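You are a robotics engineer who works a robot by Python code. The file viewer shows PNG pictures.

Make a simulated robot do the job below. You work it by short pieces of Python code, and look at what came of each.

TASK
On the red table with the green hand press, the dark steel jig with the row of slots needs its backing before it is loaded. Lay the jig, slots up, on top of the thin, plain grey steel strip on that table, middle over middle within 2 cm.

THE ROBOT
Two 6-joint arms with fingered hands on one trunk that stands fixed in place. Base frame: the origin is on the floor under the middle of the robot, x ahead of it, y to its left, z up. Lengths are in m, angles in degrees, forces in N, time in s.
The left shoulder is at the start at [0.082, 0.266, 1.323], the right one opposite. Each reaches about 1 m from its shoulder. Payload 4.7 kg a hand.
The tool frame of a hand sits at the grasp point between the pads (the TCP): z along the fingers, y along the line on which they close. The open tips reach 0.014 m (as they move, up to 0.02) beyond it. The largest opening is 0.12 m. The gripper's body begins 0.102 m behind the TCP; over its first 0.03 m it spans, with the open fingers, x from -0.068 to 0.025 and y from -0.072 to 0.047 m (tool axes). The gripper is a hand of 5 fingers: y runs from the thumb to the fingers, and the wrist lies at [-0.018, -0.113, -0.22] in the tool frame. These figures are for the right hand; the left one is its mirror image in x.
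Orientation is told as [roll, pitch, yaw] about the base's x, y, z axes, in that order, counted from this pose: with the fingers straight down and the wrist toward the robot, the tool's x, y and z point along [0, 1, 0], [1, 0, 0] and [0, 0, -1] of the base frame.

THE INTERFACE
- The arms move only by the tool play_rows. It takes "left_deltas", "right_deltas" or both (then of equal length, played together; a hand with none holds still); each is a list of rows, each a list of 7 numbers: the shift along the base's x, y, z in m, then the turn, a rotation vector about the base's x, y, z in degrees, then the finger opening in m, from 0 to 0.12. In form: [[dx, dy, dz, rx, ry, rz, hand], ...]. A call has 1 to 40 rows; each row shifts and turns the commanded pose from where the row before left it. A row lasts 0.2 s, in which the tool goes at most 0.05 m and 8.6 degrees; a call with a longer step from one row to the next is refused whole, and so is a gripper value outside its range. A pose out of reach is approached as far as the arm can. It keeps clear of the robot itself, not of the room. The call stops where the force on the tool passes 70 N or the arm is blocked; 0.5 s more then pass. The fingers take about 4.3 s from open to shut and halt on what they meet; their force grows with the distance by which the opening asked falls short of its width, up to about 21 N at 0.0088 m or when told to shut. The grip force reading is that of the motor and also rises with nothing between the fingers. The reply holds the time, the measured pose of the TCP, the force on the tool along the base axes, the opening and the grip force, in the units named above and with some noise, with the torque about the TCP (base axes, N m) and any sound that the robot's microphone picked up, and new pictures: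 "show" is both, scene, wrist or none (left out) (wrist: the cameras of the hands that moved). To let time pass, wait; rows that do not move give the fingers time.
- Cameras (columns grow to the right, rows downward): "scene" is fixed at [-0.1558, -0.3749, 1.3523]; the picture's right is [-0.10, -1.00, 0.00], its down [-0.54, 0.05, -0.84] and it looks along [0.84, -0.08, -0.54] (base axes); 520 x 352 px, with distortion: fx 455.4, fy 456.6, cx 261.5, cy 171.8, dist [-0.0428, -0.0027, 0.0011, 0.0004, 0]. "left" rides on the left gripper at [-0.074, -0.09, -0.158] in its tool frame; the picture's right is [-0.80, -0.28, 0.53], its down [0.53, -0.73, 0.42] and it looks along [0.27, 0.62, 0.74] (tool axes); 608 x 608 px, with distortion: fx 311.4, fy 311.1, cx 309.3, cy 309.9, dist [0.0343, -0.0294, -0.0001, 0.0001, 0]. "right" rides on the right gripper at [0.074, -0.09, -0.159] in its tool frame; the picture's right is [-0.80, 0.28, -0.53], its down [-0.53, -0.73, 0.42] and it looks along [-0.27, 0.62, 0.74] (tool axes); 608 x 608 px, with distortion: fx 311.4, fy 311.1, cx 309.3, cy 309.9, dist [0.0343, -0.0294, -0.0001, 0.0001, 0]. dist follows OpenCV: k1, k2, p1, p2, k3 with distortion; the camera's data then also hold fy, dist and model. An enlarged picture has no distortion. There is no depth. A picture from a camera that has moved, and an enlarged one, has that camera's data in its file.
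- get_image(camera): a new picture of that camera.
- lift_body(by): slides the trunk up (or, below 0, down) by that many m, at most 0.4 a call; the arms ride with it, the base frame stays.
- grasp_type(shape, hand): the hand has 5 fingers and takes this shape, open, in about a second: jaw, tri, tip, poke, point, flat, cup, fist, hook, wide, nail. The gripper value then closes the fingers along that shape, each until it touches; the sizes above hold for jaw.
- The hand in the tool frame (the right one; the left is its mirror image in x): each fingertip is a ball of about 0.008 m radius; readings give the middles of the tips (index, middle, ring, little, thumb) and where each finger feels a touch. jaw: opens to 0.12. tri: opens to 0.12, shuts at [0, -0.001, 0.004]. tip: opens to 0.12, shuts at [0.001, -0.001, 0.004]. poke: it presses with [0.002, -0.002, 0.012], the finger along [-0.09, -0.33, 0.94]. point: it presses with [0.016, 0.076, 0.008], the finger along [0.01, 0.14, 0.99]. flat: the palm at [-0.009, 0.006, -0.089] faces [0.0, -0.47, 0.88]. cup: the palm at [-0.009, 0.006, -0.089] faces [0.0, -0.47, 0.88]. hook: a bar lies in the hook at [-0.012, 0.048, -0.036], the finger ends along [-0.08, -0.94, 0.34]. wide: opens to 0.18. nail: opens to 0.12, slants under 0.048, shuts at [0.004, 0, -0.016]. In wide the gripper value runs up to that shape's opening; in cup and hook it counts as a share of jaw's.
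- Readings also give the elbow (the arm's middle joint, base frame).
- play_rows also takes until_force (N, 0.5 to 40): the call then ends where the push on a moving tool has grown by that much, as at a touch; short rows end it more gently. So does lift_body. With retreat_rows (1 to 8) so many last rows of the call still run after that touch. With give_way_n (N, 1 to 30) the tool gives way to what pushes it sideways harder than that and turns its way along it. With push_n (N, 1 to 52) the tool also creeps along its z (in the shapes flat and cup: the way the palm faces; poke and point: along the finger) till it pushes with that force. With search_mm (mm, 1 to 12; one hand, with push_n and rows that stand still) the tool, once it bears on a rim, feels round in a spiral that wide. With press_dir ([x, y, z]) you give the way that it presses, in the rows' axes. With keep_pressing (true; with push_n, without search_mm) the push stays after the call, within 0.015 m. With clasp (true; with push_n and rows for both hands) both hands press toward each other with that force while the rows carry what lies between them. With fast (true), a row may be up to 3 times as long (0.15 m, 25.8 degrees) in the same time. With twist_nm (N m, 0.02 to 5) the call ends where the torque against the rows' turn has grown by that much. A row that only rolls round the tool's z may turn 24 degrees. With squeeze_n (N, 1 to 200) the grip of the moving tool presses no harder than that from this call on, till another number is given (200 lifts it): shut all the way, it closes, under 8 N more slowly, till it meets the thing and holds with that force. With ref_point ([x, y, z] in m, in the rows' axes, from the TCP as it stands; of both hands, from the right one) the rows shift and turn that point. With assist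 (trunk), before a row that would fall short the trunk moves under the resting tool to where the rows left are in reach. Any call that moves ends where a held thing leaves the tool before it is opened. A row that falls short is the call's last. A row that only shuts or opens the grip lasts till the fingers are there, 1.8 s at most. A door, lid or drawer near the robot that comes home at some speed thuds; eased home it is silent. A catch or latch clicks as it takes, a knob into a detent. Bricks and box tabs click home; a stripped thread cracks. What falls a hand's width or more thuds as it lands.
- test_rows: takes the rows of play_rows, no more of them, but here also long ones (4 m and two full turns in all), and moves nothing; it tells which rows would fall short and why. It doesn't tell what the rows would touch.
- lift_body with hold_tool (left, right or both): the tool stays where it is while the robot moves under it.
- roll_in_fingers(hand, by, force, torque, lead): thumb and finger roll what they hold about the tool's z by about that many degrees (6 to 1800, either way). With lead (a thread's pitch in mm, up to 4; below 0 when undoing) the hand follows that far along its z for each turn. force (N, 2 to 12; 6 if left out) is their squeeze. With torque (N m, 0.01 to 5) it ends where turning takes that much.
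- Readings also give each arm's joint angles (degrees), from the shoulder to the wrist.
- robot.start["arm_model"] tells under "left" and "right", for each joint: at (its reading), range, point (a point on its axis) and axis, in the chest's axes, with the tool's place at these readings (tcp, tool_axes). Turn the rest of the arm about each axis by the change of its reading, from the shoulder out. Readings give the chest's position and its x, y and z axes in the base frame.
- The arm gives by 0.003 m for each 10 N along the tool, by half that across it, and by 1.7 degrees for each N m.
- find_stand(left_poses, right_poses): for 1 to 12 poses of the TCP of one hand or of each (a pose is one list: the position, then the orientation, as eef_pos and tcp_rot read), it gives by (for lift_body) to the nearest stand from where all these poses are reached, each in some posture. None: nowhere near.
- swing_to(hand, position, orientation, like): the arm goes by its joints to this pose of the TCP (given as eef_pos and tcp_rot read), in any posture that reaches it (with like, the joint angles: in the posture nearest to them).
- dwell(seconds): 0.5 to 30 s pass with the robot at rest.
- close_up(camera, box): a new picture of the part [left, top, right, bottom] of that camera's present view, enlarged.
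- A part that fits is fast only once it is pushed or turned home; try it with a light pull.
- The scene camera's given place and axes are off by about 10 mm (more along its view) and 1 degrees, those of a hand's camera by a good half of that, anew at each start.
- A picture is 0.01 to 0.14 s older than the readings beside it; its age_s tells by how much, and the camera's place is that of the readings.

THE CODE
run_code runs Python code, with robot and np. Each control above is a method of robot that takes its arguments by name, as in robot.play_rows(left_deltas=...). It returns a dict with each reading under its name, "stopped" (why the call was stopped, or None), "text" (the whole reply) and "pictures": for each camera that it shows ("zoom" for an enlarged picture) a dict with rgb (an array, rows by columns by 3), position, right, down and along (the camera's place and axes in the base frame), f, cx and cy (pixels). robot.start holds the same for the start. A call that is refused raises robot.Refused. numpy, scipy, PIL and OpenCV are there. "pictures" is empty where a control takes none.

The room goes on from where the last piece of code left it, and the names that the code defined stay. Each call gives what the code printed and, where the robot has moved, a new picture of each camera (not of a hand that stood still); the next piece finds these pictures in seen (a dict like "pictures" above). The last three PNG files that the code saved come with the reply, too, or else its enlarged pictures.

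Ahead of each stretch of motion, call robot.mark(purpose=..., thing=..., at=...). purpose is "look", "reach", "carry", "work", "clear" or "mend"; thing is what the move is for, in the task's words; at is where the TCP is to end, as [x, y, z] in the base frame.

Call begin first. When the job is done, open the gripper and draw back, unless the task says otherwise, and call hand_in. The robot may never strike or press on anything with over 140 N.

Request:
begin()

```text
The code runs in /workdir/runs/start0.
t: 0.0
left_eef_pos: [0.7286, 0.266, 0.9494]
left_tcp_rot: [0.0, -0.1, -0.2]
left_force: [-0.3, -0.2, -0.3]
left_ft_torque: [-0.01, -0.04, 0.02]
left_grip_width: 0.1196
left_grasp_force: 0.2
left_shape: jaw
left_fingertips: [[-0.0066, 0.0683, 0.0038], [0.0128, 0.0678, 0.0055], [0.0331, 0.0689, -0.0003], [0.0504, 0.0665, -0.0218], [0.0001, -0.0688, 0.0024]]
left_joint angles: [33.2, 13.5, 0.0, 97.3, 10.1, -92.0, 10.6]
left_elbow: [0.3436, 0.3394, 0.9925]
right_eef_pos: [0.4209, -0.5829, 0.97]
right_tcp_rot: [0.1, 0.1, 0.1]
right_force: [0.2, 0.4, 0.2]
right_ft_torque: [0.0, 0.0, -0.02]
right_grip_width: 0.1197
right_grasp_force: 0.0
right_shape: jaw
right_fingertips: [[0.0068, 0.0682, 0.004], [-0.0134, 0.068, 0.0052], [-0.0335, 0.0692, -0.0003], [-0.051, 0.0675, -0.0227], [-0.0003, -0.0692, 0.0031]]
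right_joint angles: [-33.3, 96.9, 0.0, 121.2, 46.5, -28.2, 51.5]
right_elbow: [0.0428, -0.6911, 1.3702]
trunk travel left (down, up): [-0.796, 0.144]
chest position: [0.0043, -0.0032, 1.3195]
chest axes: [[1.0, 0.0002, -0.0032], [-0.0002, 1.0, 0.0016], [0.0032, -0.0016, 1.0]]
at 0 s; pictures: scene, right, left
```

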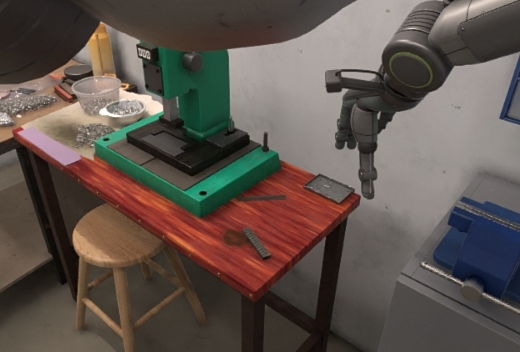

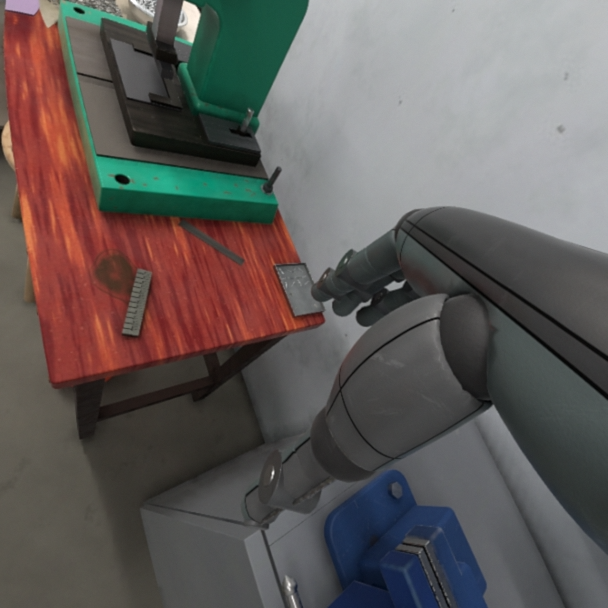

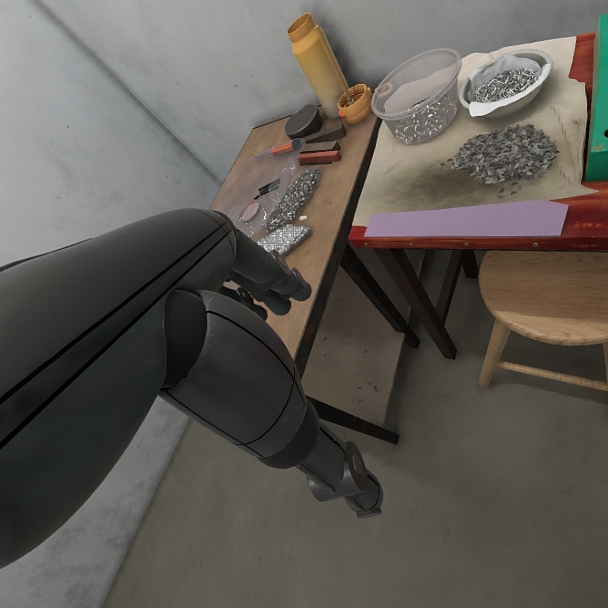

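```python
from PIL import Image
import cv2
print(robot.start.keys())
for k,p in robot.start['pictures'].items():
    print(k,{a:(b if a!='rgb' else b.shape) for a,b in p.items()})
print(robot.start['arm_model'])
zs=robot.close_up(camera='scene',box=[200,160,370,275])
zr=robot.close_up(camera='right',box=[90,190,270,370])
print(zs['text']); print(zr['text'])
for z in (zs,zr): print({a:(b if a!='rgb' else b.shape) for a,b in z['pictures']['zoom'].items()})
```

```text
dict_keys(['stopped', 'text', 't', 'left_eef_pos', 'left_tcp_rot', 'left_force', 'left_ft_torque', 'left_grip_width', 'left_grasp_force', 'left_shape', 'left_fingertips', 'left_joint angles', 'left_elbow', 'right_eef_pos', 'right_tcp_rot', 'right_force', 'right_ft_torque', 'right_grip_width', 'right_grasp_force', 'right_shape', 'right_fingertips', 'right_joint angles', 'right_elbow', 'trunk travel left (down, up)', 'chest position', 'chest axes', 'pictures', 'arm_model'])
scene {'position': array([-0.1558, -0.3749,  1.3523]), 'right': array([-0.0992, -0.9951,  0.    ]), 'down': array([-0.5378,  0.0536, -0.8414]), 'along': array([ 0.8372, -0.0835, -0.5405]), 'f': 455.4, 'cx': 261.5, 'cy': 171.8, 'fy': 456.6, 'dist': array([-0.0428, -0.0027,  0.0011,  0.0004,  0.    ]), 'model': 'radial', 'age_s': 0.067, 'rgb': (352, 520, 3)}
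right {'position': array([ 0.3308, -0.5099,  1.1295]), 'right': array([ 0.2805, -0.8045,  0.5234]), 'down': array([-0.7325, -0.5319, -0.4249]), 'along': array([ 0.6203, -0.2642, -0.7386]), 'f': 311.4, 'cx': 309.3, 'cy': 309.9, 'fy': 311.1, 'dist': array([ 0.0343, -0.0294, -0.0001,  0.0001,  0.    ]), 'model': 'radial', 'age_s': 0.035, 'rgb': (608, 608, 3)}
left {'position': array([0.6394, 0.1918, 1.1067]), 'right': array([-0.2803, -0.8033, -0.5255]), 'down': array([-0.7323,  0.5329, -0.424 ]), 'along': array([ 0.6206,  0.266 , -0.7376]), 'f': 311.4, 'cx': 309.3, 'cy': 309.9, 'fy': 311.1, 'dist': array([ 0.0343, -0.0294, -0.0001,  0.0001,  0.    ]), 'model': 'radial', 'age_s': 0.034, 'rgb': (608, 608, 3)}
{'left': {'at': [33.2, 13.52, 0.0, 97.27, 10.1, -92.02, 10.61], 'range': [[-66.0, 170.0], [-23.0, 147.0], [0.0, 0.0], [2.0, 144.0], [-164.0, 164.0], [-115.0, 115.0], [-172.0, 172.0]], 'point': [[0.0658, 0.1934, 0.0002], [0.078, 0.2679, 0.0036], [0.1484, 0.2915, -0.1008], [0.3395, 0.3414, -0.3274], [0.4397, 0.3276, -0.2863], [0.608, 0.287, -0.1477], [0.6414, 0.2868, -0.1914]], 'axis': [[0.0009, -0.9558, -0.294], [0.8351, -0.1609, 0.526], [0.0, 0.0, 0.0], [-0.0343, -0.9696, -0.2423], [-0.7589, 0.183, -0.6249], [-0.1478, -0.9831, -0.1084], [-0.607, 0.0036, 0.7947]], 'slides': [False, False, False, False, False, False, False], 'tcp': [0.7228, 0.2682, -0.3672], 'tool_axes': [[0.0014, 1.0, -0.0035], [1.0, -0.0014, 0.0065], [0.0065, -0.0035, -1.0]]}, 'right': {'at': [-33.27, 96.92, 0.0, 121.23, 46.54, -28.24, 51.5], 'range': [[-66.0, 170.0], [-23.0, 147.0], [0.0, 0.0], [2.0, 144.0], [-164.0, 164.0], [-115.0, 115.0], [-172.0, 172.0]], 'point': [[0.0658, -0.1891, 0.0009], [0.0536, -0.2636, 0.0044], [0.041, -0.3896, 0.0236], [0.0387, -0.6889, 0.0514], [0.1301, -0.6802, -0.0078], [0.3002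, -0.598, -0.1238], [0.3335, -0.598, -0.1676]], 'axis': [[-0.0009, -0.9549, 0.2971], [-0.8377, 0.163, 0.5212], [0.0, 0.0, 0.0], [0.5372, 0.0741, 0.8402], [0.7673, 0.3707, -0.5233], [0.6237, -0.6211, 0.4746], [0.6054, -0.0002, -0.7959]], 'slides': [False, False, False, False, False, False, False], 'tcp': [0.4146, -0.5803, -0.3436], 'tool_axes': [[-0.0014, 1.0, -0.0014], [1.0, 0.0014, 0.0045], [0.0045, -0.0014, -1.0]]}}
3.05 times; it has an f, cx and cy of its own
3.39 times; it has an f, cx and cy of its own
{'position': array([-0.1558, -0.3749,  1.3523]), 'right': array([-0.0992, -0.9951,  0.    ]), 'down': array([-0.5378,  0.0536, -0.8414]), 'along': array([ 0.8372, -0.0835, -0.5405]), 'f': 1388.8, 'cx': 187.8, 'cy': 37.0, 'age_s': 0.067, 'rgb': (353, 520, 3)}
{'position': array([ 0.3308, -0.5099,  1.1295]), 'right': array([ 0.2805, -0.8045,  0.5234]), 'down': array([-0.7325, -0.5319, -0.4249]), 'along': array([ 0.6203, -0.2642, -0.7386]), 'f': 1054.8, 'cx': 738.1, 'cy': 404.5, 'age_s': 0.035, 'rgb': (608, 608, 3)}
at 0 s; pictures: 002_zoom.png, 003_zoom.png
```

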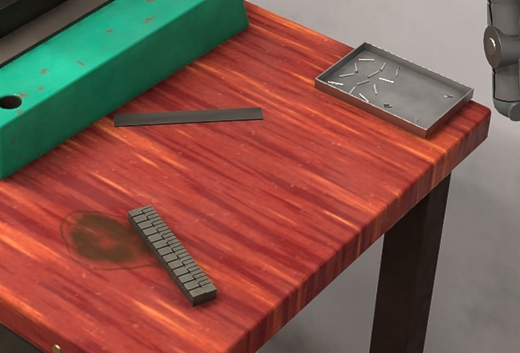

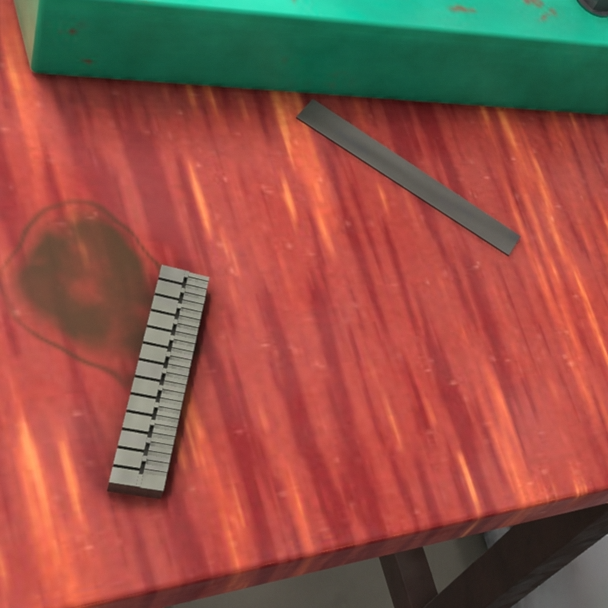

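```python
Zs=zs['pictures']['zoom']; Zr=zr['pictures']['zoom']
a=robot.close_up(camera='scene',box=[215,185,302,265]); A=a['pictures']['zoom']
b=robot.close_up(camera='right',box=[88,253,188,353]); B=b['pictures']['zoom']
c=robot.close_up(camera='right',box=[162,190,262,290]); C=c['pictures']['zoom']
for z in (A,B,C): print(z['rgb'].shape,z['f'],z['cx'],z['cy'])
```

```text
(353, 520, 3) 2011.2 273.2 -58.1
(608, 608, 3) 1901.1 1341.6 345.5
(608, 608, 3) 1899.4 894.0 728.5
at 0 s; pictures: 004_zoom.png, 005_zoom.png, 006_zoom.png
```

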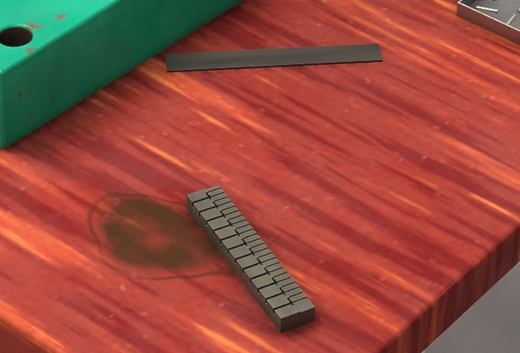

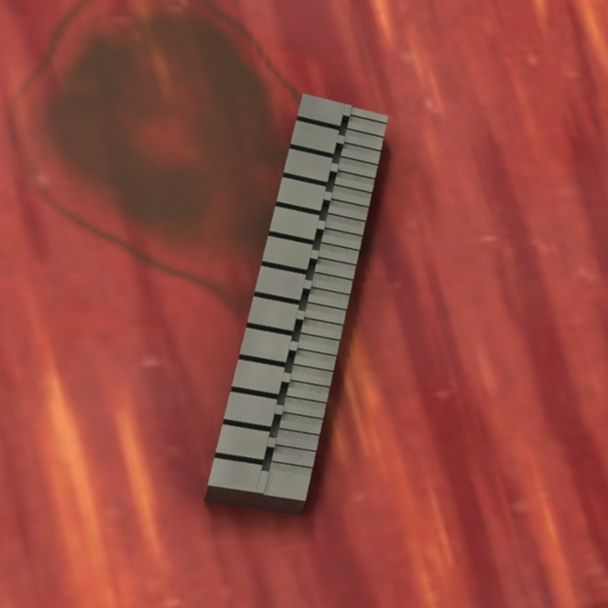

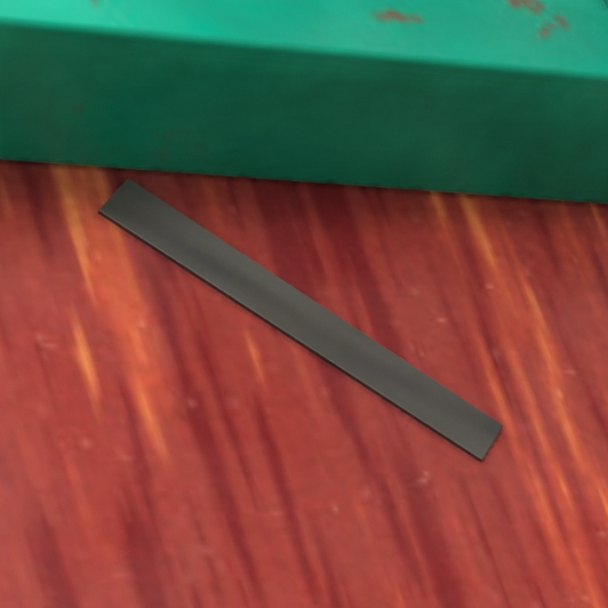

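```python
np.set_printoptions(precision=4,suppress=True)
def ray(P,uv):
    u,v=uv
    if 'dist' in P:
        K=np.array([[P['f'],0,P['cx']],[0,P.get('fy',P['f']),P['cy']],[0,0,1]])
        x,y=cv2.undistortPoints(np.array([[[u,v]]],float),K,np.array(P['dist']))[0,0]
    else:
        x=(u-P['cx'])/P['f']; y=(v-P['cy'])/P['f']
    d=np.array(P['along'])+x*np.array(P['right'])+y*np.array(P['down'])
    return np.array(P['position']),d/np.linalg.norm(d)
def tri(*rs):
    M=np.zeros((3,3));b=np.zeros(3)
    for o,d in rs:
        Q=np.eye(3)-np.outer(d,d);M+=Q;b+=Q@o
    p=np.linalg.solve(M,b)
    return p,[np.linalg.norm(np.cross(p-o,d)) for o,d in rs]
def onz(P,uv,z):
    o,d=ray(P,uv); return o+d*(z-o[2])/d[2]
def proj(P,p):
    q=np.array(p)-P['position']; z=q@P['along']
    x=q@P['right']/z;y=q@P['down']/z
    if 'dist' in P:
        K=np.array([[P['f'],0,P['cx']],[0,P.get('fy',P['f']),P['cy']],[0,0,1]])
        return cv2.projectPoints(np.array([[x,y,1.]]),np.zeros(3),np.zeros(3),K,np.array(P['dist']))[0][0,0]
    return np.array([P['cx']+P['f']*x,P['cy']+P['f']*y])
pairs={'jig far-left':((187,194),B,(303,94)),'jig far-right':((219,185.5),B,(388,116)),'jig near-left':((280,318),B,(207,486)),'jig near-right':((315,307),B,(306,500)),
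'jig near-left bot':((280,332),B,(205,502)),'jig near-right bot':((315,320),B,(303,515)),
'strip L near':((167,70.5),C,(98,211)),'strip L far':((166,54.5),C,(128,179)),'strip R near':((383,60),C,(482,460)),'strip R far':((380,44),C,(503,427))}
for k,(ua,P,ub) in pairs.items():
    print(k,*tri(ray(A,ua),ray(P,ub)))
S0=robot.start['pictures']['scene'];R0=robot.start['pictures']['right'];L0=robot.start['pictures']['left']
for k,(ua,ub) in {'table near corner':((253,295),(51,383)),'table far corner':((360,196),(324,318)),'press corner bottom':((201,217.5),(101,211))}.items():
    print(k,*tri(ray(S0,ua),ray(R0,ub)))
```

```text
jig far-left [ 0.5505 -0.4107  0.7585] [np.float64(0.005596982897640106), np.float64(0.005596982897640183)]
jig far-right [ 0.5564 -0.4255  0.7578] [np.float64(0.005246166195267669), np.float64(0.00524616619526755)]
jig near-left [ 0.4706 -0.4446  0.7558] [np.float64(0.004626161741607577), np.float64(0.004626161741607619)]
jig near-right [ 0.4769 -0.4598  0.7553] [np.float64(0.004090301663335389), np.float64(0.004090301663335057)]
jig near-left bot [ 0.4708 -0.4447  0.7475] [np.float64(0.004681829153581881), np.float64(0.004681829153581869)]
jig near-right bot [ 0.477  -0.46    0.7476] [np.float64(0.004179342645191249), np.float64(0.004179342645191245)]
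strip L near [ 0.6491 -0.4072  0.7547] [np.float64(0.006594810768183435), np.float64(0.006594810768183357)]
strip L far [ 0.6627 -0.4073  0.7547] [np.float64(0.006468980207826511), np.float64(0.00646898020782667)]
strip R near [ 0.6397 -0.5128  0.7635] [np.float64(0.004264755772240328), np.float64(0.004264755772240384)]
strip R far [ 0.651  -0.5128  0.7651] [np.float64(0.004206838854009438), np.float64(0.004206838854009478)]
table near corner [ 0.4013 -0.4198  0.7324] [np.float64(0.004759834225106605), np.float64(0.004759834225106531)]
table far corner [ 0.6506 -0.6764  0.7525] [np.float64(0.0020064122938376265), np.float64(0.002006412293837867)]
press corner bottom [ 0.6031 -0.3283  0.7496] [np.float64(0.007907804186139037), np.float64(0.007907804186138883)]
at 0 s; pictures: none, as the robot has not moved
```

```python
def ortho(P,z,x0=0.38,x1=0.80,y0=-0.70,y1=-0.28,res=0.0005):
    xs=np.arange(x1,x0,-res); ys=np.arange(y1,y0,-res)
    X,Y=np.meshgrid(xs,ys,indexing='ij')
    q=np.stack([X,Y,np.full_like(X,z)],-1)-P['position']
    d=q@P['along']; x=q@P['right']/d; y=q@P['down']/d
    if 'dist' in P:
        k1,k2,p1,p2,k3=P['dist']; r2=x*x+y*y; s=1+k1*r2+k2*r2*r2
        x,y=x*s+2*p1*x*y+p2*(r2+2*x*x), y*s+p1*(r2+2*y*y)+2*p2*x*y
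    u=P['cx']+P['f']*x; v=P['cy']+P.get('fy',P['f'])*y
    u[d<=0]=-1
    return cv2.remap(P['rgb'],u.astype('f4'),v.astype('f4'),cv2.INTER_CUBIC)
zr2=robot.close_up(camera='right',box=[40,140,340,440])['pictures']['zoom']
zs2=robot.close_up(camera='scene',box=[160,145,380,305])['pictures']['zoom']
o1=ortho(zs2,0.75);o2=ortho(zr2,0.75)
Image.fromarray(np.hstack([o1,o2])).save('o.png')
from scipy.spatial.transform import Rotation as Rot
for yaw in (-67,113):
    r=robot.test_rows(right_deltas=[[0.513-0.421,-0.435+0.583,-0.11,0,0,yaw,0.04],[0,0,-0.10,0,0,0,0.04],[0,0,0.05,0,0,0,0.04],[0.137,-0.025,0,0,0,-6-yaw,0.04],[0,0,-0.05,0,0,0,0.04]])
    print(yaw,r['text'])
```

```text
-67 every row is in reach
right fingertips at the last pose, as now bent (base frame): [[0.716, -0.46, 0.759], [0.714, -0.48, 0.758], [0.713, -0.5, 0.763], [0.709, -0.517, 0.785], [0.579, -0.453, 0.76]]
113 every row is in reach
right fingertips at the last pose, as now bent (base frame): [[0.716, -0.46, 0.759], [0.714, -0.48, 0.758], [0.713, -0.5, 0.763], [0.709, -0.517, 0.785], [0.579, -0.453, 0.76]]
at 0 s; pictures: scene, o.png
```

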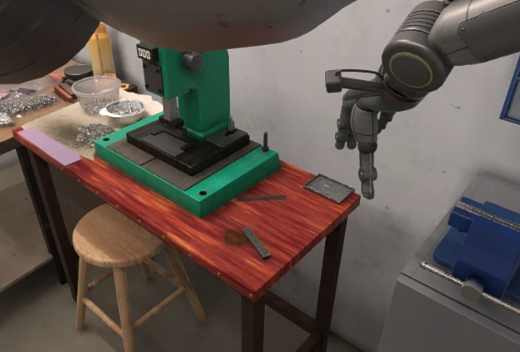

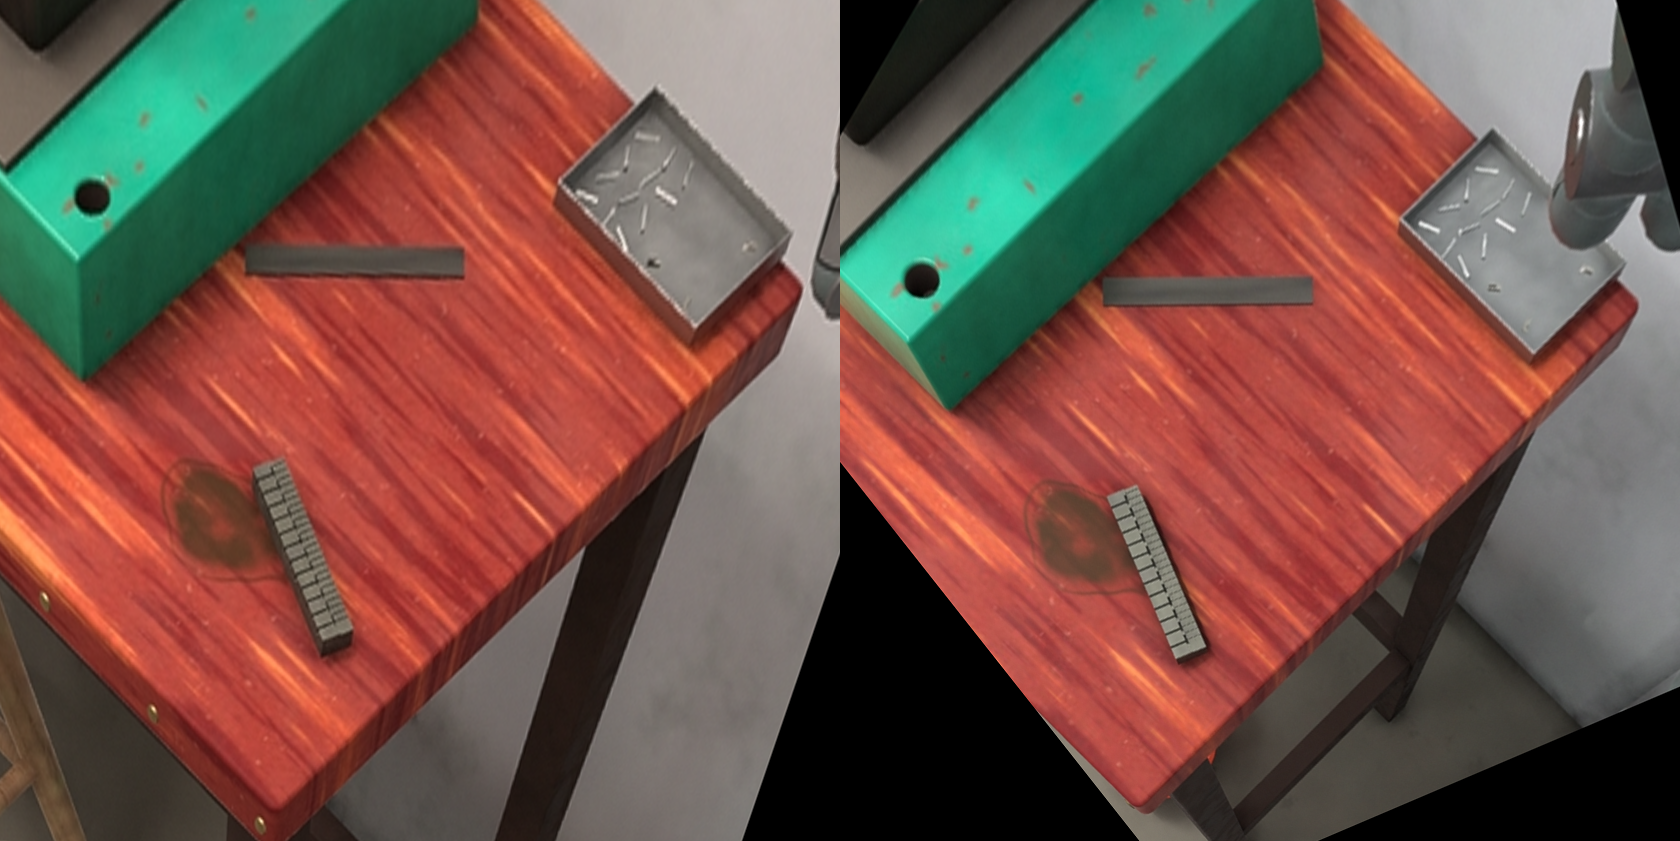

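```python
from scipy.optimize import least_squares
def hp(im):
    g=cv2.cvtColor(im,cv2.COLOR_RGB2GRAY).astype('f4')
    return cv2.GaussianBlur(g,(0,0),1.2)-cv2.GaussianBlur(g,(0,0),12)
g1,g2=hp(o1),hp(o2)
p1=np.float32([[246,275],[464,278],[84,380],[280,810],[800,285],[478,22],[185,460]])
p2=np.float32([[263,306],[473,304],[112,410],[302,808],[797,303],[483,63],[213,481]])
H,_=cv2.findHomography(p1,p2)
mask=np.zeros(g1.shape,'u1')
cv2.fillPoly(mask,[np.int32([[10,340],[84,400],[480,40],[590,130],[535,200],[690,365],[690,385],[280,785],[10,510]])],1)
cv2.fillPoly(mask,[np.int32([[240,460],[295,445],[370,650],[315,675]])],0)
m2=cv2.warpPerspective(mask,H,mask.shape[::-1])
cc,H2=cv2.findTransformECC(g1,g2,H.astype('f4'),cv2.MOTION_HOMOGRAPHY,(3,200,1e-7),m2,1)
print(cc, cv2.perspectiveTransform(p1[None],H2)[0]-p2)
def o2w(p,z=0.75): return np.array([0.80-p[1]*0.0005,-0.28-p[0]*0.0005,z])
G=np.float32([[u,v] for u in range(20,840,70) for v in range(20,840,70) if mask[v,u]])
G2=cv2.perspectiveTransform(G[None],H2)[0]
obs=[(proj(zs2,o2w(a)),proj(zr2,o2w(b))) for a,b in zip(G,G2)]
def adj(P,e):
    Q=dict(P);R=Rot.from_rotvec(np.radians(e[3:6])).as_matrix()
    Q['position']=P['position']+e[:3]
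    for k in('right','down','along'):Q[k]=R@P[k]
    return Q
def f(x):
    S=adj(zs2,x[:6]);R=adj(zr2,x[6:12]);z=x[12]
    r=[(onz(S,a,z)-onz(R,b,z))[:2]/0.0005 for a,b in obs]
    return np.concatenate(r+[x[:3]/0.008,x[3:6]/0.7,x[6:9]/0.004,x[9:12]/0.4])
s=least_squares(f,np.r_[np.zeros(12),0.75]);print(s.x,s.cost,np.sqrt(np.diag(np.linalg.inv(s.jac.T@s.jac))))
x=s.x
for k,(ua,P,ub) in pairs.items():
    print(k,*tri(ray(adj(A,x[:6]),ua),ray(adj(P,x[6:12]),ub)))
```

```text
0.9011727937077983 [[ 1.8406  0.3884]
 [ 0.4431  0.2795]
 [-1.4511 -1.9843]
 [-2.3256  0.2426]
 [-0.5118  0.2417]
 [ 2.1721  2.319 ]
 [-5.7806 -0.2922]]
[ 0.0002  0.0033 -0.0018 -0.9412  0.8732  0.217  -0.     -0.0008  0.0005
 -0.1242 -0.0813  0.0011  0.7241] 2.1800000781574864 [0.0073 0.0047 0.0048 0.1596 0.1506 0.3304 0.0039 0.0037 0.0037 0.2452
 0.2311 0.3302 0.0082]
jig far-left [ 0.5624 -0.4109  0.7332] [np.float64(3.531383452157742e-05), np.float64(3.53138345216428e-05)]
jig far-right [ 0.5696 -0.4263  0.7314] [np.float64(0.00018837778028932037), np.float64(0.00018837778028936067)]
jig near-left [ 0.4778 -0.4465  0.7328] [np.float64(0.00027410766960632384), np.float64(0.000274107669606394)]
jig near-right [ 0.485  -0.4624  0.7315] [np.float64(4.633246102602048e-05), np.float64(4.633246102602829e-05)]
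jig near-left bot [ 0.478  -0.4467  0.7243] [np.float64(0.00029308163730290955), np.float64(0.00029308163730303385)]
jig near-right bot [ 0.4851 -0.4627  0.7235] [np.float64(9.99394345939964e-06), np.float64(9.99394345950058e-06)]
strip L near [ 0.669  -0.4069  0.7251] [np.float64(0.00012422057232239035), np.float64(0.00012422057232235436)]
strip L far [ 0.6836 -0.4069  0.7248] [np.float64(0.0004139794860653899), np.float64(0.00041397948606517956)]
strip R near [ 0.6715 -0.5192  0.724 ] [np.float64(0.00015487745843408178), np.float64(0.00015487745843420156)]
strip R far [ 0.6849 -0.5193  0.7245] [np.float64(0.00035533537237907893), np.float64(0.00035533537237900927)]
at 0 s; pictures: none, as the robot has not moved
```

```python
R00=np.array([[0,1,0],[1,0,0],[0,0,-1.]]).T
def toolR(r): return Rot.from_euler('xyz',r['right_tcp_rot'],degrees=True).as_matrix()@R00
def ease(n):
    t=np.linspace(0,1,n+1); return 3*t**2-2*t**3
def rows_to(r,p,yaw,g,n):
    d=np.array(p)-r['right_eef_pos']
    rv=(Rot.from_euler('z',yaw,degrees=True)*Rot.from_euler('xyz',r['right_tcp_rot'],degrees=True).inv()).as_rotvec(degrees=True)
    return [[*map(float,d*k),*map(float,rv*k),g] for k in np.diff(ease(n))]
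pre=[0.524,-0.437,0.80]
robot.mark(purpose='reach',thing='dark steel jig with the row of slots',at=[0.524,-0.437,0.738])
r0=robot.grasp_type(shape='tri',hand='right'); print(r0['text'])
r1=robot.play_rows(right_deltas=rows_to(r0,pre,-67,0.04,15),show='both'); print(r1['text'])
```

```text
t: 0.9
left_eef_pos: [0.7287, 0.2662, 0.9495]
left_tcp_rot: [0.0, 0.0, -0.2]
left_force: [-0.5, -0.4, 0.2]
left_ft_torque: [0.01, 0.0, 0.05]
left_grip_width: 0.1196
left_grasp_force: 0.1
left_shape: jaw
left_fingertips: [[-0.0066, 0.0683, 0.0038], [0.0128, 0.0678, 0.0055], [0.0331, 0.0689, -0.0003], [0.0504, 0.0665, -0.0218], [0.0001, -0.0688, 0.0024]]
left_joint angles: [33.3, 13.5, 0.0, 97.2, 10.1, -92.1, 10.6]
left_elbow: [0.3436, 0.3394, 0.9925]
right_eef_pos: [0.4204, -0.583, 0.9705]
right_tcp_rot: [0.1, 0.2, 0.1]
right_force: [-0.4, -0.2, -0.4]
right_ft_torque: [-0.02, 0.02, -0.02]
right_grip_width: 0.1183
right_grasp_force: 0.0
right_shape: tri
right_fingertips: [[0.0098, 0.0682, 0.0044], [-0.0111, 0.0681, 0.0047], [-0.0306, -0.0075, -0.0642], [-0.0428, -0.0107, -0.0667], [-0.0007, -0.0683, 0.0023]]
right_joint angles: [-33.5, 97.3, 0.0, 121.2, 46.4, -27.9, 51.8]
right_elbow: [0.0435, -0.6885, 1.3747]
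trunk travel left (down, up): [-0.796, 0.144]
chest position: [0.0042, -0.003, 1.3195]
chest axes: [[1.0, 0.0, -0.0031], [0.0, 1.0, 0.0015], [0.0031, -0.0015, 1.0]]
t: 5.1
left_eef_pos: [0.7296, 0.2652, 0.9481]
left_tcp_rot: [0.0, 0.0, -0.2]
left_force: [0.1, 0.4, 1.1]
left_ft_torque: [-0.02, 0.0, 0.02]
left_grip_width: 0.1196
left_grasp_force: 0.0
left_shape: jaw
left_fingertips: [[-0.0066, 0.0683, 0.0038], [0.0128, 0.0678, 0.0055], [0.0331, 0.0689, -0.0003], [0.0504, 0.0665, -0.0218], [0.0001, -0.0688, 0.0024]]
left_joint angles: [33.2, 13.5, 0.0, 97.4, 10.0, -92.2, 10.6]
left_elbow: [0.3434, 0.336, 0.9922]
right_eef_pos: [0.522, -0.4366, 0.8035]
right_tcp_rot: [-0.2, -0.1, -66.9]
right_force: [-0.2, -0.6, -0.2]
right_ft_torque: [0.0, 0.0, -0.02]
right_grip_width: 0.0405
right_grasp_force: 0.0
right_shape: tri
right_fingertips: [[0.0099, 0.0277, 0.004], [-0.0098, 0.028, 0.0049], [-0.0295, -0.0086, -0.0658], [-0.0439, -0.0102, -0.0739], [0.0006, -0.0285, 0.0038]]
right_joint angles: [6.4, 14.2, 0.0, 110.3, -20.5, -101.5, 62.2]
right_elbow: [0.1524, -0.3692, 0.912]
right joints allow a turn about the tool's z of: [20.0, -180.0]
trunk travel left (down, up): [-0.796, 0.144]
chest position: [0.0059, -0.0015, 1.3195]
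chest axes: [[1.0, 0.0, -0.0037], [0.0, 1.0, 0.0003], [0.0037, -0.0003, 1.0]]
at 5 s; pictures: scene, right
```

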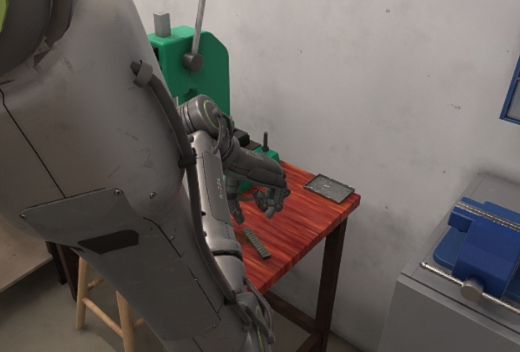

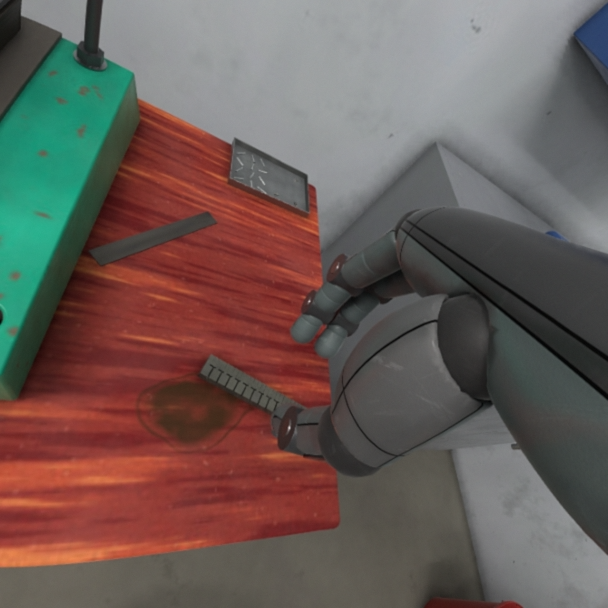

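```python
R1=seen['right']; print({a:b for a,b in R1.items() if a!='rgb'})
D=robot.close_up(camera='right',box=[70,180,370,480])['pictures']['zoom']
E=robot.close_up(camera='right',box=[185,295,355,465])['pictures']['zoom']
F=robot.close_up(camera='right',box=[80,165,230,315])['pictures']['zoom']
print(D['position'],E['position'],F['position'])
Image.fromarray(E['rgb']).save('E.png');Image.fromarray(F['rgb']).save('F.png')
Image.fromarray(np.hstack([ortho(zr2,0.724),ortho(R1,0.724)])).save('o.png')
```

```text
{'position': array([ 0.556 , -0.3246,  0.9608]), 'right': array([-0.6277, -0.5736,  0.5263]), 'down': array([-0.7784,  0.4646, -0.4222]), 'along': array([-0.0022, -0.6747, -0.7381]), 'f': 311.4, 'cx': 309.3, 'cy': 309.9, 'fy': 311.1, 'dist': array([ 0.0343, -0.0294, -0.0001,  0.0001,  0.    ]), 'model': 'radial', 'age_s': 0.042}
[ 0.556  -0.3246  0.9608] [ 0.556  -0.3246  0.9608] [ 0.556  -0.3246  0.9608]
at 5 s; pictures: E.png, F.png, o.png
```

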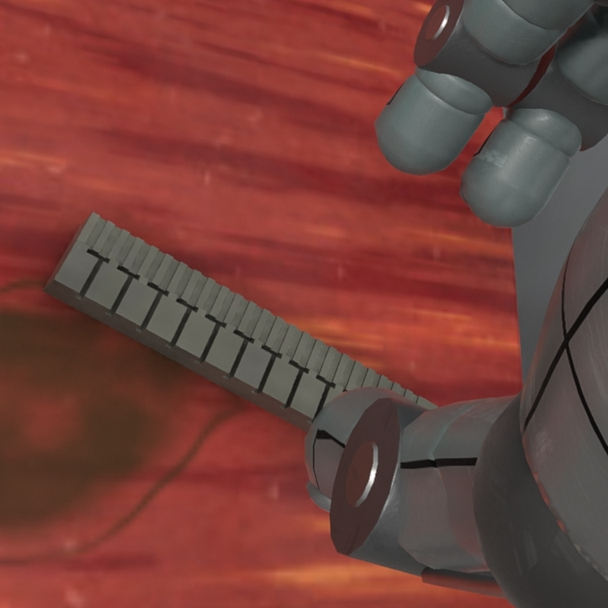

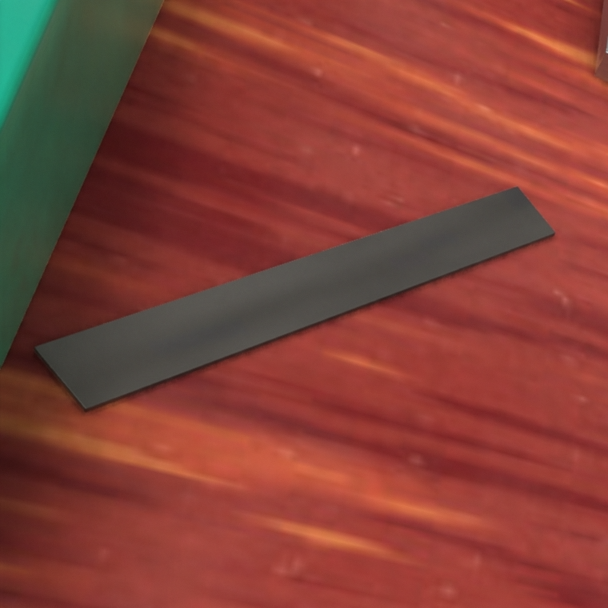

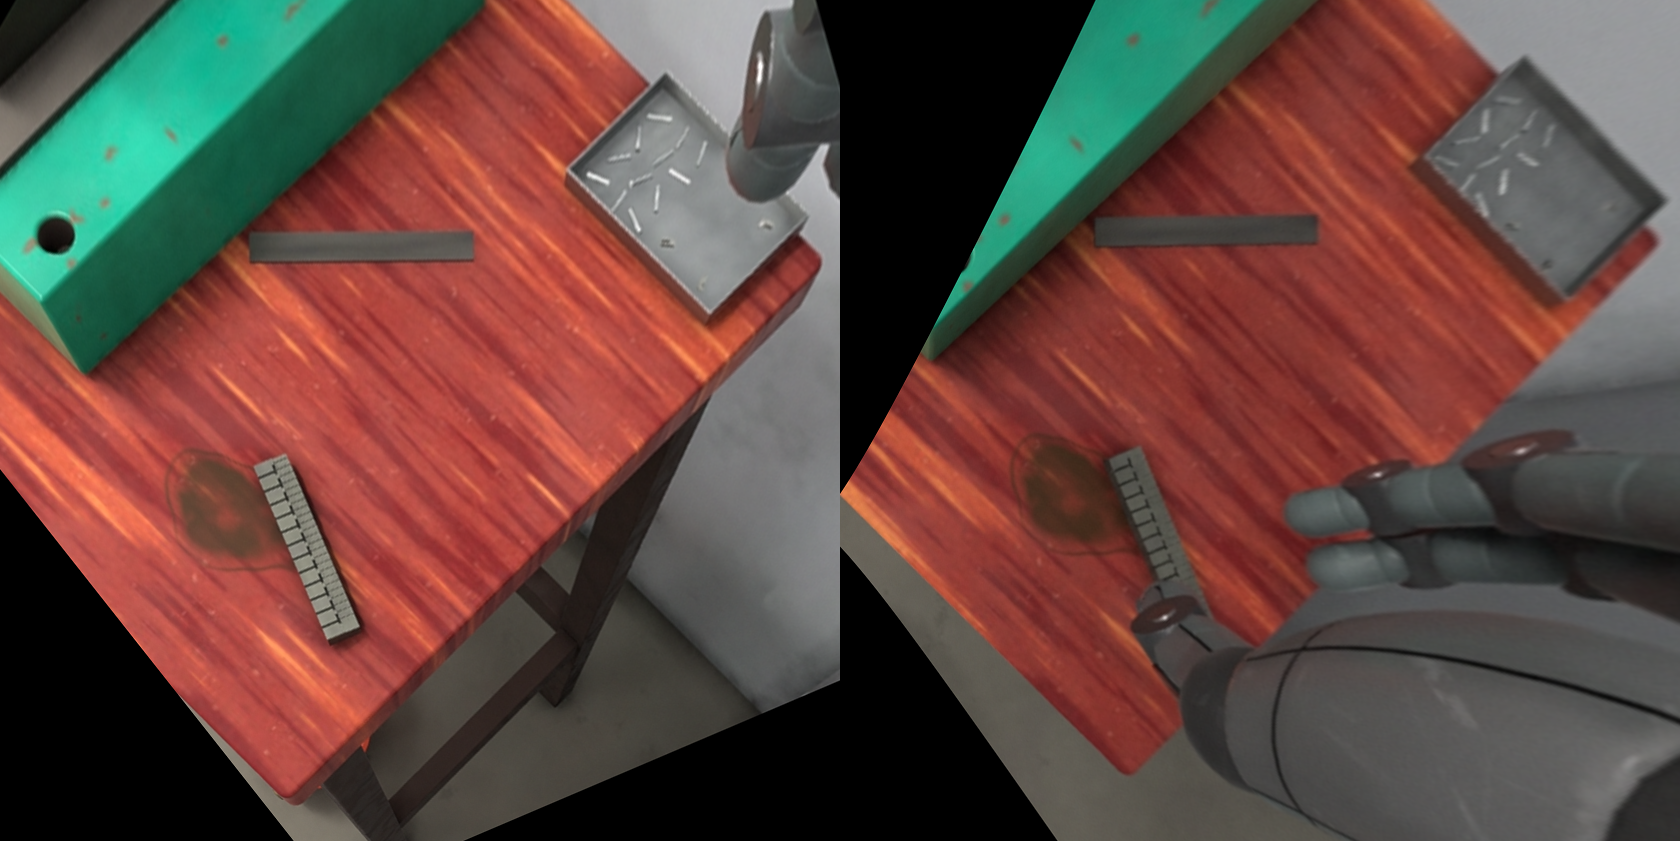

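```python
print(proj(E,r1['right_eef_pos']+toolR(r1)@r1['right_fingertips'][0]),proj(E,r1['right_eef_pos']+toolR(r1)@r1['right_fingertips'][1]))
oa,ob=ortho(zr2,0.724),ortho(R1,0.724)
ga,gb=hp(oa),hp(ob)
mb=np.zeros(ga.shape,'u1')
cv2.fillPoly(mb,[np.int32([[15,490],[90,375],[485,10],[560,10],[630,80],[555,155],[700,330],[690,360],[570,440],[430,485],[430,600],[280,600],[290,750]])],1)
cv2.fillPoly(mb,[np.int32([[255,450],[305,435],[385,630],[310,640]])],0)
H0=np.float32([[1,0,3],[0,1,-16],[0,0,1]])
cc,Hab=cv2.findTransformECC(ga,gb,H0,cv2.MOTION_HOMOGRAPHY,(3,300,1e-7),mb,1);print(cc)
Gb=np.float32([[u,v] for u in range(20,840,70) for v in range(20,840,70) if mb[v,u]])
Ga=cv2.perspectiveTransform(Gb[None],np.linalg.inv(Hab))[0]
obs2=[(proj(zr2,o2w(a,0.724)),proj(R1,o2w(b,0.724))) for a,b in zip(Ga,Gb)]
def mount(P,m,e=np.zeros(6)):
    M=np.stack([P['right'],P['down'],P['along']],1)
    return adj(P,np.r_[M@m[:3],M@m[3:6]]+e)
tips=[(np.array(r1['right_eef_pos'])+toolR(r1)@r1['right_fingertips'][i],uv) for i,uv in ((0,(417,132)),(1,(502,187)))]
def f(x,wt=1):
    S=adj(zs2,x[:6]);m=x[6:12];z=x[12];Ra=mount(zr2,m,x[13:19]);Rb=mount(R1,m,x[19:25])
    r=[(onz(S,a,z)-onz(Ra,b,z))[:2]/0.0005 for a,b in obs]
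    r+=[(onz(Ra,a,z)-onz(Rb,b,z))[:2]/0.0004 for a,b in obs2]
    r+=[wt*(proj(mount(E,m),p)-uv)/4 for p,uv in tips]
    return np.concatenate(r+[x[:3]/0.008,x[3:6]/0.7,x[6:9]/0.004,x[9:12]/0.4,x[13:16]/0.0005,x[16:19]/0.08,x[19:22]/0.0005,x[22:25]/0.08])
for wt in (0,1):
    s=least_squares(f,np.r_[np.zeros(12),0.725,np.zeros(12)],args=(wt,),x_scale='jac');x=s.x
    print(x[:13],s.cost,np.sqrt(np.diag(np.linalg.inv(s.jac.T@s.jac)))[6:13])
    m=x[6:12]
    ex={'jig far-left':(E,(53,278)),'jig far-right':(E,(94,211)),'strip L near':(F,(85,407)),'strip L far':(F,(35,347)),'strip R near':(F,(555,232)),'strip R far':(F,(517,186))}
    W={}
    for k,(ua,P,ub) in pairs.items():
        rs=[ray(adj(A,x[:6]),ua),ray(mount(P,m,x[13:19]),ub)]
        if k in ex: rs.append(ray(mount(ex[k][0],m,x[19:25]),ex[k][1]))
        p,e=tri(*rs);W[k]=p;print(k,p,np.array(e))
    print('jig',np.mean([W[k] for k in list(W)[:4]],0),'strip',np.mean([W[k] for k in list(W)[6:]],0))
```

```text
[446.9052 144.4427] [527.0829 197.1716]
0.84884494485673
[-0.0014  0.0017 -0.0037 -1.2219  0.7453  0.1587  0.0031  0.0006  0.0006
 -0.1286  0.5562 -0.2351  0.7216] 6.755978574108729 [0.0023 0.002  0.0028 0.1674 0.139  0.2196 0.004 ]
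jig far-left [ 0.5655 -0.4162  0.7301] [0.0004 0.0001 0.0003]
jig far-right [ 0.5719 -0.4319  0.7295] [0.0003 0.0003 0.0001]
jig near-left [ 0.4799 -0.452   0.7305] [0.0002 0.0002]
jig near-right [ 0.4872 -0.468   0.7292] [0.0001 0.0001]
jig near-left bot [ 0.4802 -0.4523  0.7219] [0.0003 0.0003]
jig near-right bot [ 0.4873 -0.4683  0.7212] [0. 0.]
strip L near [ 0.6734 -0.4124  0.7217] [0.0003 0.0003 0.0002]
strip L far [ 0.6879 -0.4124  0.7215] [0.0006 0.0004 0.0002]
strip R near [ 0.6747 -0.5254  0.7222] [0.0002 0.0002 0.0001]
strip R far [ 0.6893 -0.5256  0.7217] [0.0004 0.0004 0.    ]
jig [ 0.5261 -0.442   0.7298] strip [ 0.6813 -0.4689  0.7218]
[-0.0026  0.0002 -0.0042 -1.2157  0.7532  0.2795  0.0032  0.0018  0.0012
 -0.0783  0.5034 -0.3185  0.7205] 7.45914187894137 [0.0007 0.0009 0.002  0.1553 0.1251 0.1939 0.0013]
jig far-left [ 0.5648 -0.4161  0.729 ] [0.0004 0.     0.0003]
jig far-right [ 0.5711 -0.4319  0.7284] [0.0002 0.0003 0.0001]
jig near-left [ 0.4792 -0.4522  0.7294] [0.0002 0.0002]
jig near-right [ 0.4865 -0.4681  0.7281] [0.0001 0.0001]
jig near-left bot [ 0.4794 -0.4525  0.7208] [0.0003 0.0003]
jig near-right bot [ 0.4866 -0.4685  0.7201] [0. 0.]
strip L near [ 0.6727 -0.4121  0.7207] [0.0003 0.0003 0.0002]
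strip L far [ 0.6872 -0.4121  0.7204] [0.0006 0.0004 0.0002]
strip R near [ 0.6742 -0.5252  0.7211] [0.0002 0.0002 0.0001]
strip R far [ 0.6889 -0.5253  0.7206] [0.0004 0.0004 0.    ]
jig [ 0.5254 -0.4421  0.7287] strip [ 0.6807 -0.4687  0.7207]
at 5 s; pictures: none, as the robot has not moved
```

```python
X=x.copy()
jig=np.array([0.5254,-0.4421]);strip=np.array([0.6807,-0.4687]);zt=0.7205
rows=rows_to(r1,[*jig,0.745],-67,0.04,7)
t=robot.test_rows(right_deltas=rows+[[0,0,-0.015,0,0,0,0.04]]);print(t['text'])
def brief(r): print({k:r[k] for k in r if k.startswith('right') or k in('stopped','t')})
if 'every row is in reach' in t['text']:
    robot.mark(purpose='reach',thing='dark steel jig with the row of slots',at=[*map(float,jig),0.7335])
    r2=robot.play_rows(right_deltas=rows);brief(r2)
    d=jig-np.array(r2['right_eef_pos'][:2]); dz=0.736-r2['right_eef_pos'][2]
    rows=[[d[0]/2,d[1]/2,dz/2,0,0,0,0.04]]*2+[[0,0,-0.001,0,0,0,0.04]]*7
    r3=robot.play_rows(right_deltas=rows,until_force=2,show='wrist');print(r3['text'])
    E3=robot.close_up(camera='right',box=[200,270,400,470])['pictures']['zoom']
```

```text
every row is in reach
right fingertips at the last pose, as now bent (base frame): [[0.546, -0.464, 0.726], [0.527, -0.472, 0.725], [0.494, -0.447, 0.795], [0.482, -0.45, 0.803], [0.514, -0.416, 0.725]]
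{'stopped': None, 't': 6.9, 'right_eef_pos': [0.5254, -0.4442, 0.7441], 'right_tcp_rot': [0.1, -0.1, -66.8], 'right_force': [-0.1, -0.1, 0.2], 'right_ft_torque': [0.0, 0.02, 0.01], 'right_grip_width': 0.0405, 'right_grasp_force': 0.1, 'right_shape': 'tri', 'right_fingertips': [[0.0099, 0.0277, 0.004], [-0.0098, 0.028, 0.0049], [-0.0295, -0.0086, -0.0658], [-0.0439, -0.0102, -0.0739], [0.0006, -0.0285, 0.0038]], 'right_joint angles': [4.7, 12.9, 0.0, 101.7, -21.3, -91.4, 65.6], 'right_elbow': [0.1397, -0.3609, 0.9072], "right joints allow a turn about the tool's z of": [40.0, -190.0]}
t: 8.6
left_eef_pos: [0.7297, 0.2652, 0.948]
left_tcp_rot: [0.0, 0.0, -0.2]
left_force: [-0.3, 0.6, -0.8]
left_ft_torque: [-0.03, 0.0, 0.0]
left_grip_width: 0.1196
left_grasp_force: 0.0
left_shape: jaw
left_fingertips: [[-0.0066, 0.0683, 0.0038], [0.0128, 0.0678, 0.0055], [0.0331, 0.0689, -0.0003], [0.0504, 0.0665, -0.0218], [0.0001, -0.0688, 0.0024]]
left_joint angles: [33.2, 13.5, 0.0, 97.4, 10.0, -92.2, 10.6]
left_elbow: [0.3434, 0.336, 0.9922]
right_eef_pos: [0.5259, -0.441, 0.7351]
right_tcp_rot: [0.1, -0.1, -66.8]
right_force: [0.2, 0.0, 0.5]
right_ft_torque: [0.02, 0.01, -0.02]
right_grip_width: 0.0406
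right_grasp_force: 0.0
right_shape: tri
right_fingertips: [[0.0099, 0.0277, 0.004], [-0.0098, 0.028, 0.0049], [-0.0295, -0.0086, -0.0658], [-0.0439, -0.0102, -0.0739], [0.0006, -0.0285, 0.0038]]
right_touch: [-, -, -, -, [0.0044, -0.0325, 0.015]]
right_joint angles: [4.4, 12.2, 0.0, 100.5, -21.9, -90.0, 66.1]
right_elbow: [0.1372, -0.3558, 0.9047]
right joints allow a turn about the tool's z of: [40.0, -200.0]
trunk travel left (down, up): [-0.796, 0.144]
chest position: [0.0059, -0.0014, 1.3195]
chest axes: [[1.0, 0.0, -0.0037], [0.0, 1.0, 0.0003], [0.0037, -0.0003, 1.0]]
stopped in row 6 (right hand): the force on the tool changed by as much as was asked; the commanded pose now lies on the row's line, as far along as the tool got
at 9 s; pictures: scene, right, 021_zoom.png
```

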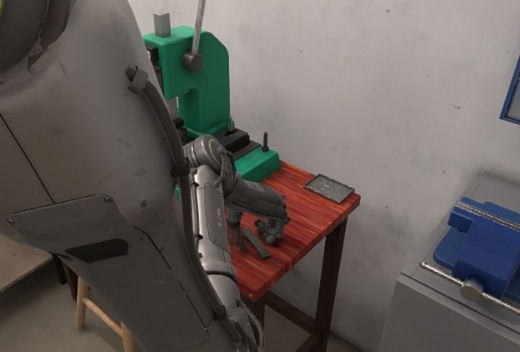

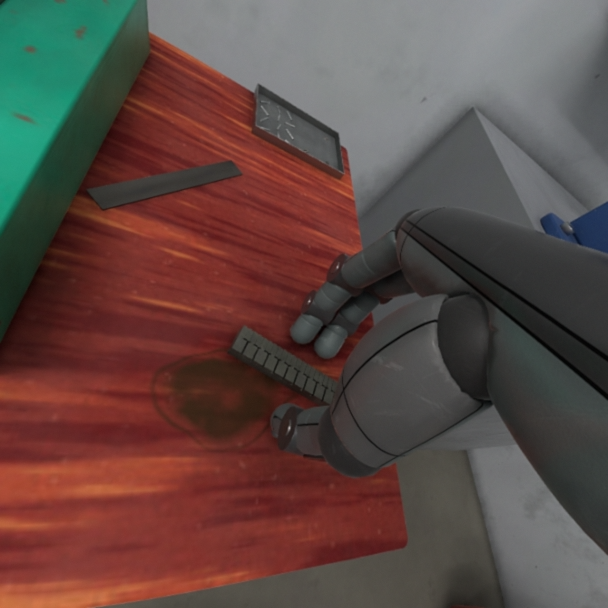

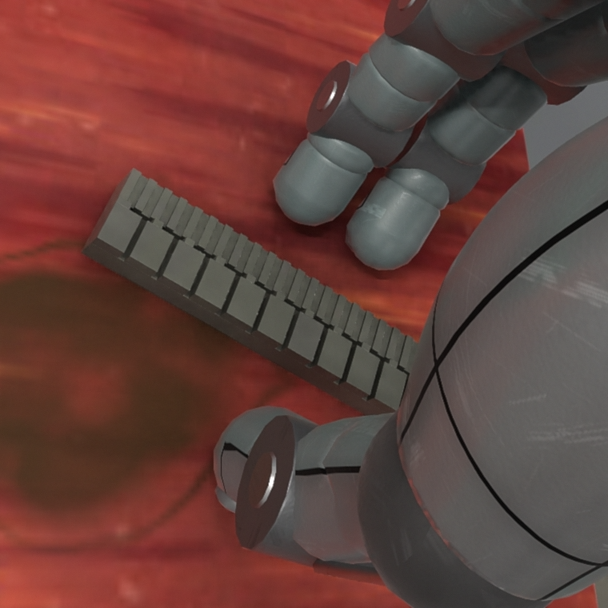

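```python
m=X[6:12]
print(onz(mount(E3,m),(94,234),0.729),onz(mount(E3,m),(135,168),0.7283))
r4=robot.play_rows(right_deltas=[[0,0,0,0,0,0,0.0]]*2,squeeze_n=10,show='wrist');brief(r4);print(r4['text'].splitlines()[-2:])
E4=robot.close_up(camera='right',box=[200,270,400,470])['pictures']['zoom']
S4=robot.close_up(camera='scene',box=[215,205,302,265])['pictures']['zoom']
```

```text
[ 0.5651 -0.4177  0.729 ] [ 0.571  -0.4343  0.7283]
{'stopped': None, 't': 10.9, 'right_eef_pos': [0.5253, -0.4411, 0.7382], 'right_tcp_rot': [0.1, -0.2, -66.9], 'right_force': [-0.9, 0.0, 8.4], 'right_mean force': [-0.07, 0.04, 3.48], 'right_ft_torque': [0.02, -0.02, -0.04], 'right_grip_width': 0.0087, 'right_grasp_force': 8.8, 'right_shape': 'tri', 'right_fingertips': [[0.0089, 0.0066, 0.0038], [-0.0104, 0.0102, 0.0031], [-0.0289, -0.0066, -0.0738], [-0.0422, -0.0082, -0.0806], [0.0015, -0.0101, 0.0024]], 'right_touch': [[0.0101, 0.0059, 0.0099], [-0.0076, 0.0063, 0.0112], None, None, [-0.0028, -0.0103, 0.0106]], 'right_joint angles': [4.6, 12.3, 0.0, 100.8, -21.9, -90.4, 66.0], 'right_elbow': [0.1373, -0.3562, 0.9051], "right joints allow a turn about the tool's z of": [40.0, -200.0]}
['chest position: [0.0036, 0.0004, 1.3193]', 'chest axes: [[1.0, 0.0, -0.0028], [0.0, 1.0, -0.0003], [0.0028, 0.0003, 1.0]]']
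at 11 s; pictures: scene, right, 024_zoom.png, 025_zoom.png
```

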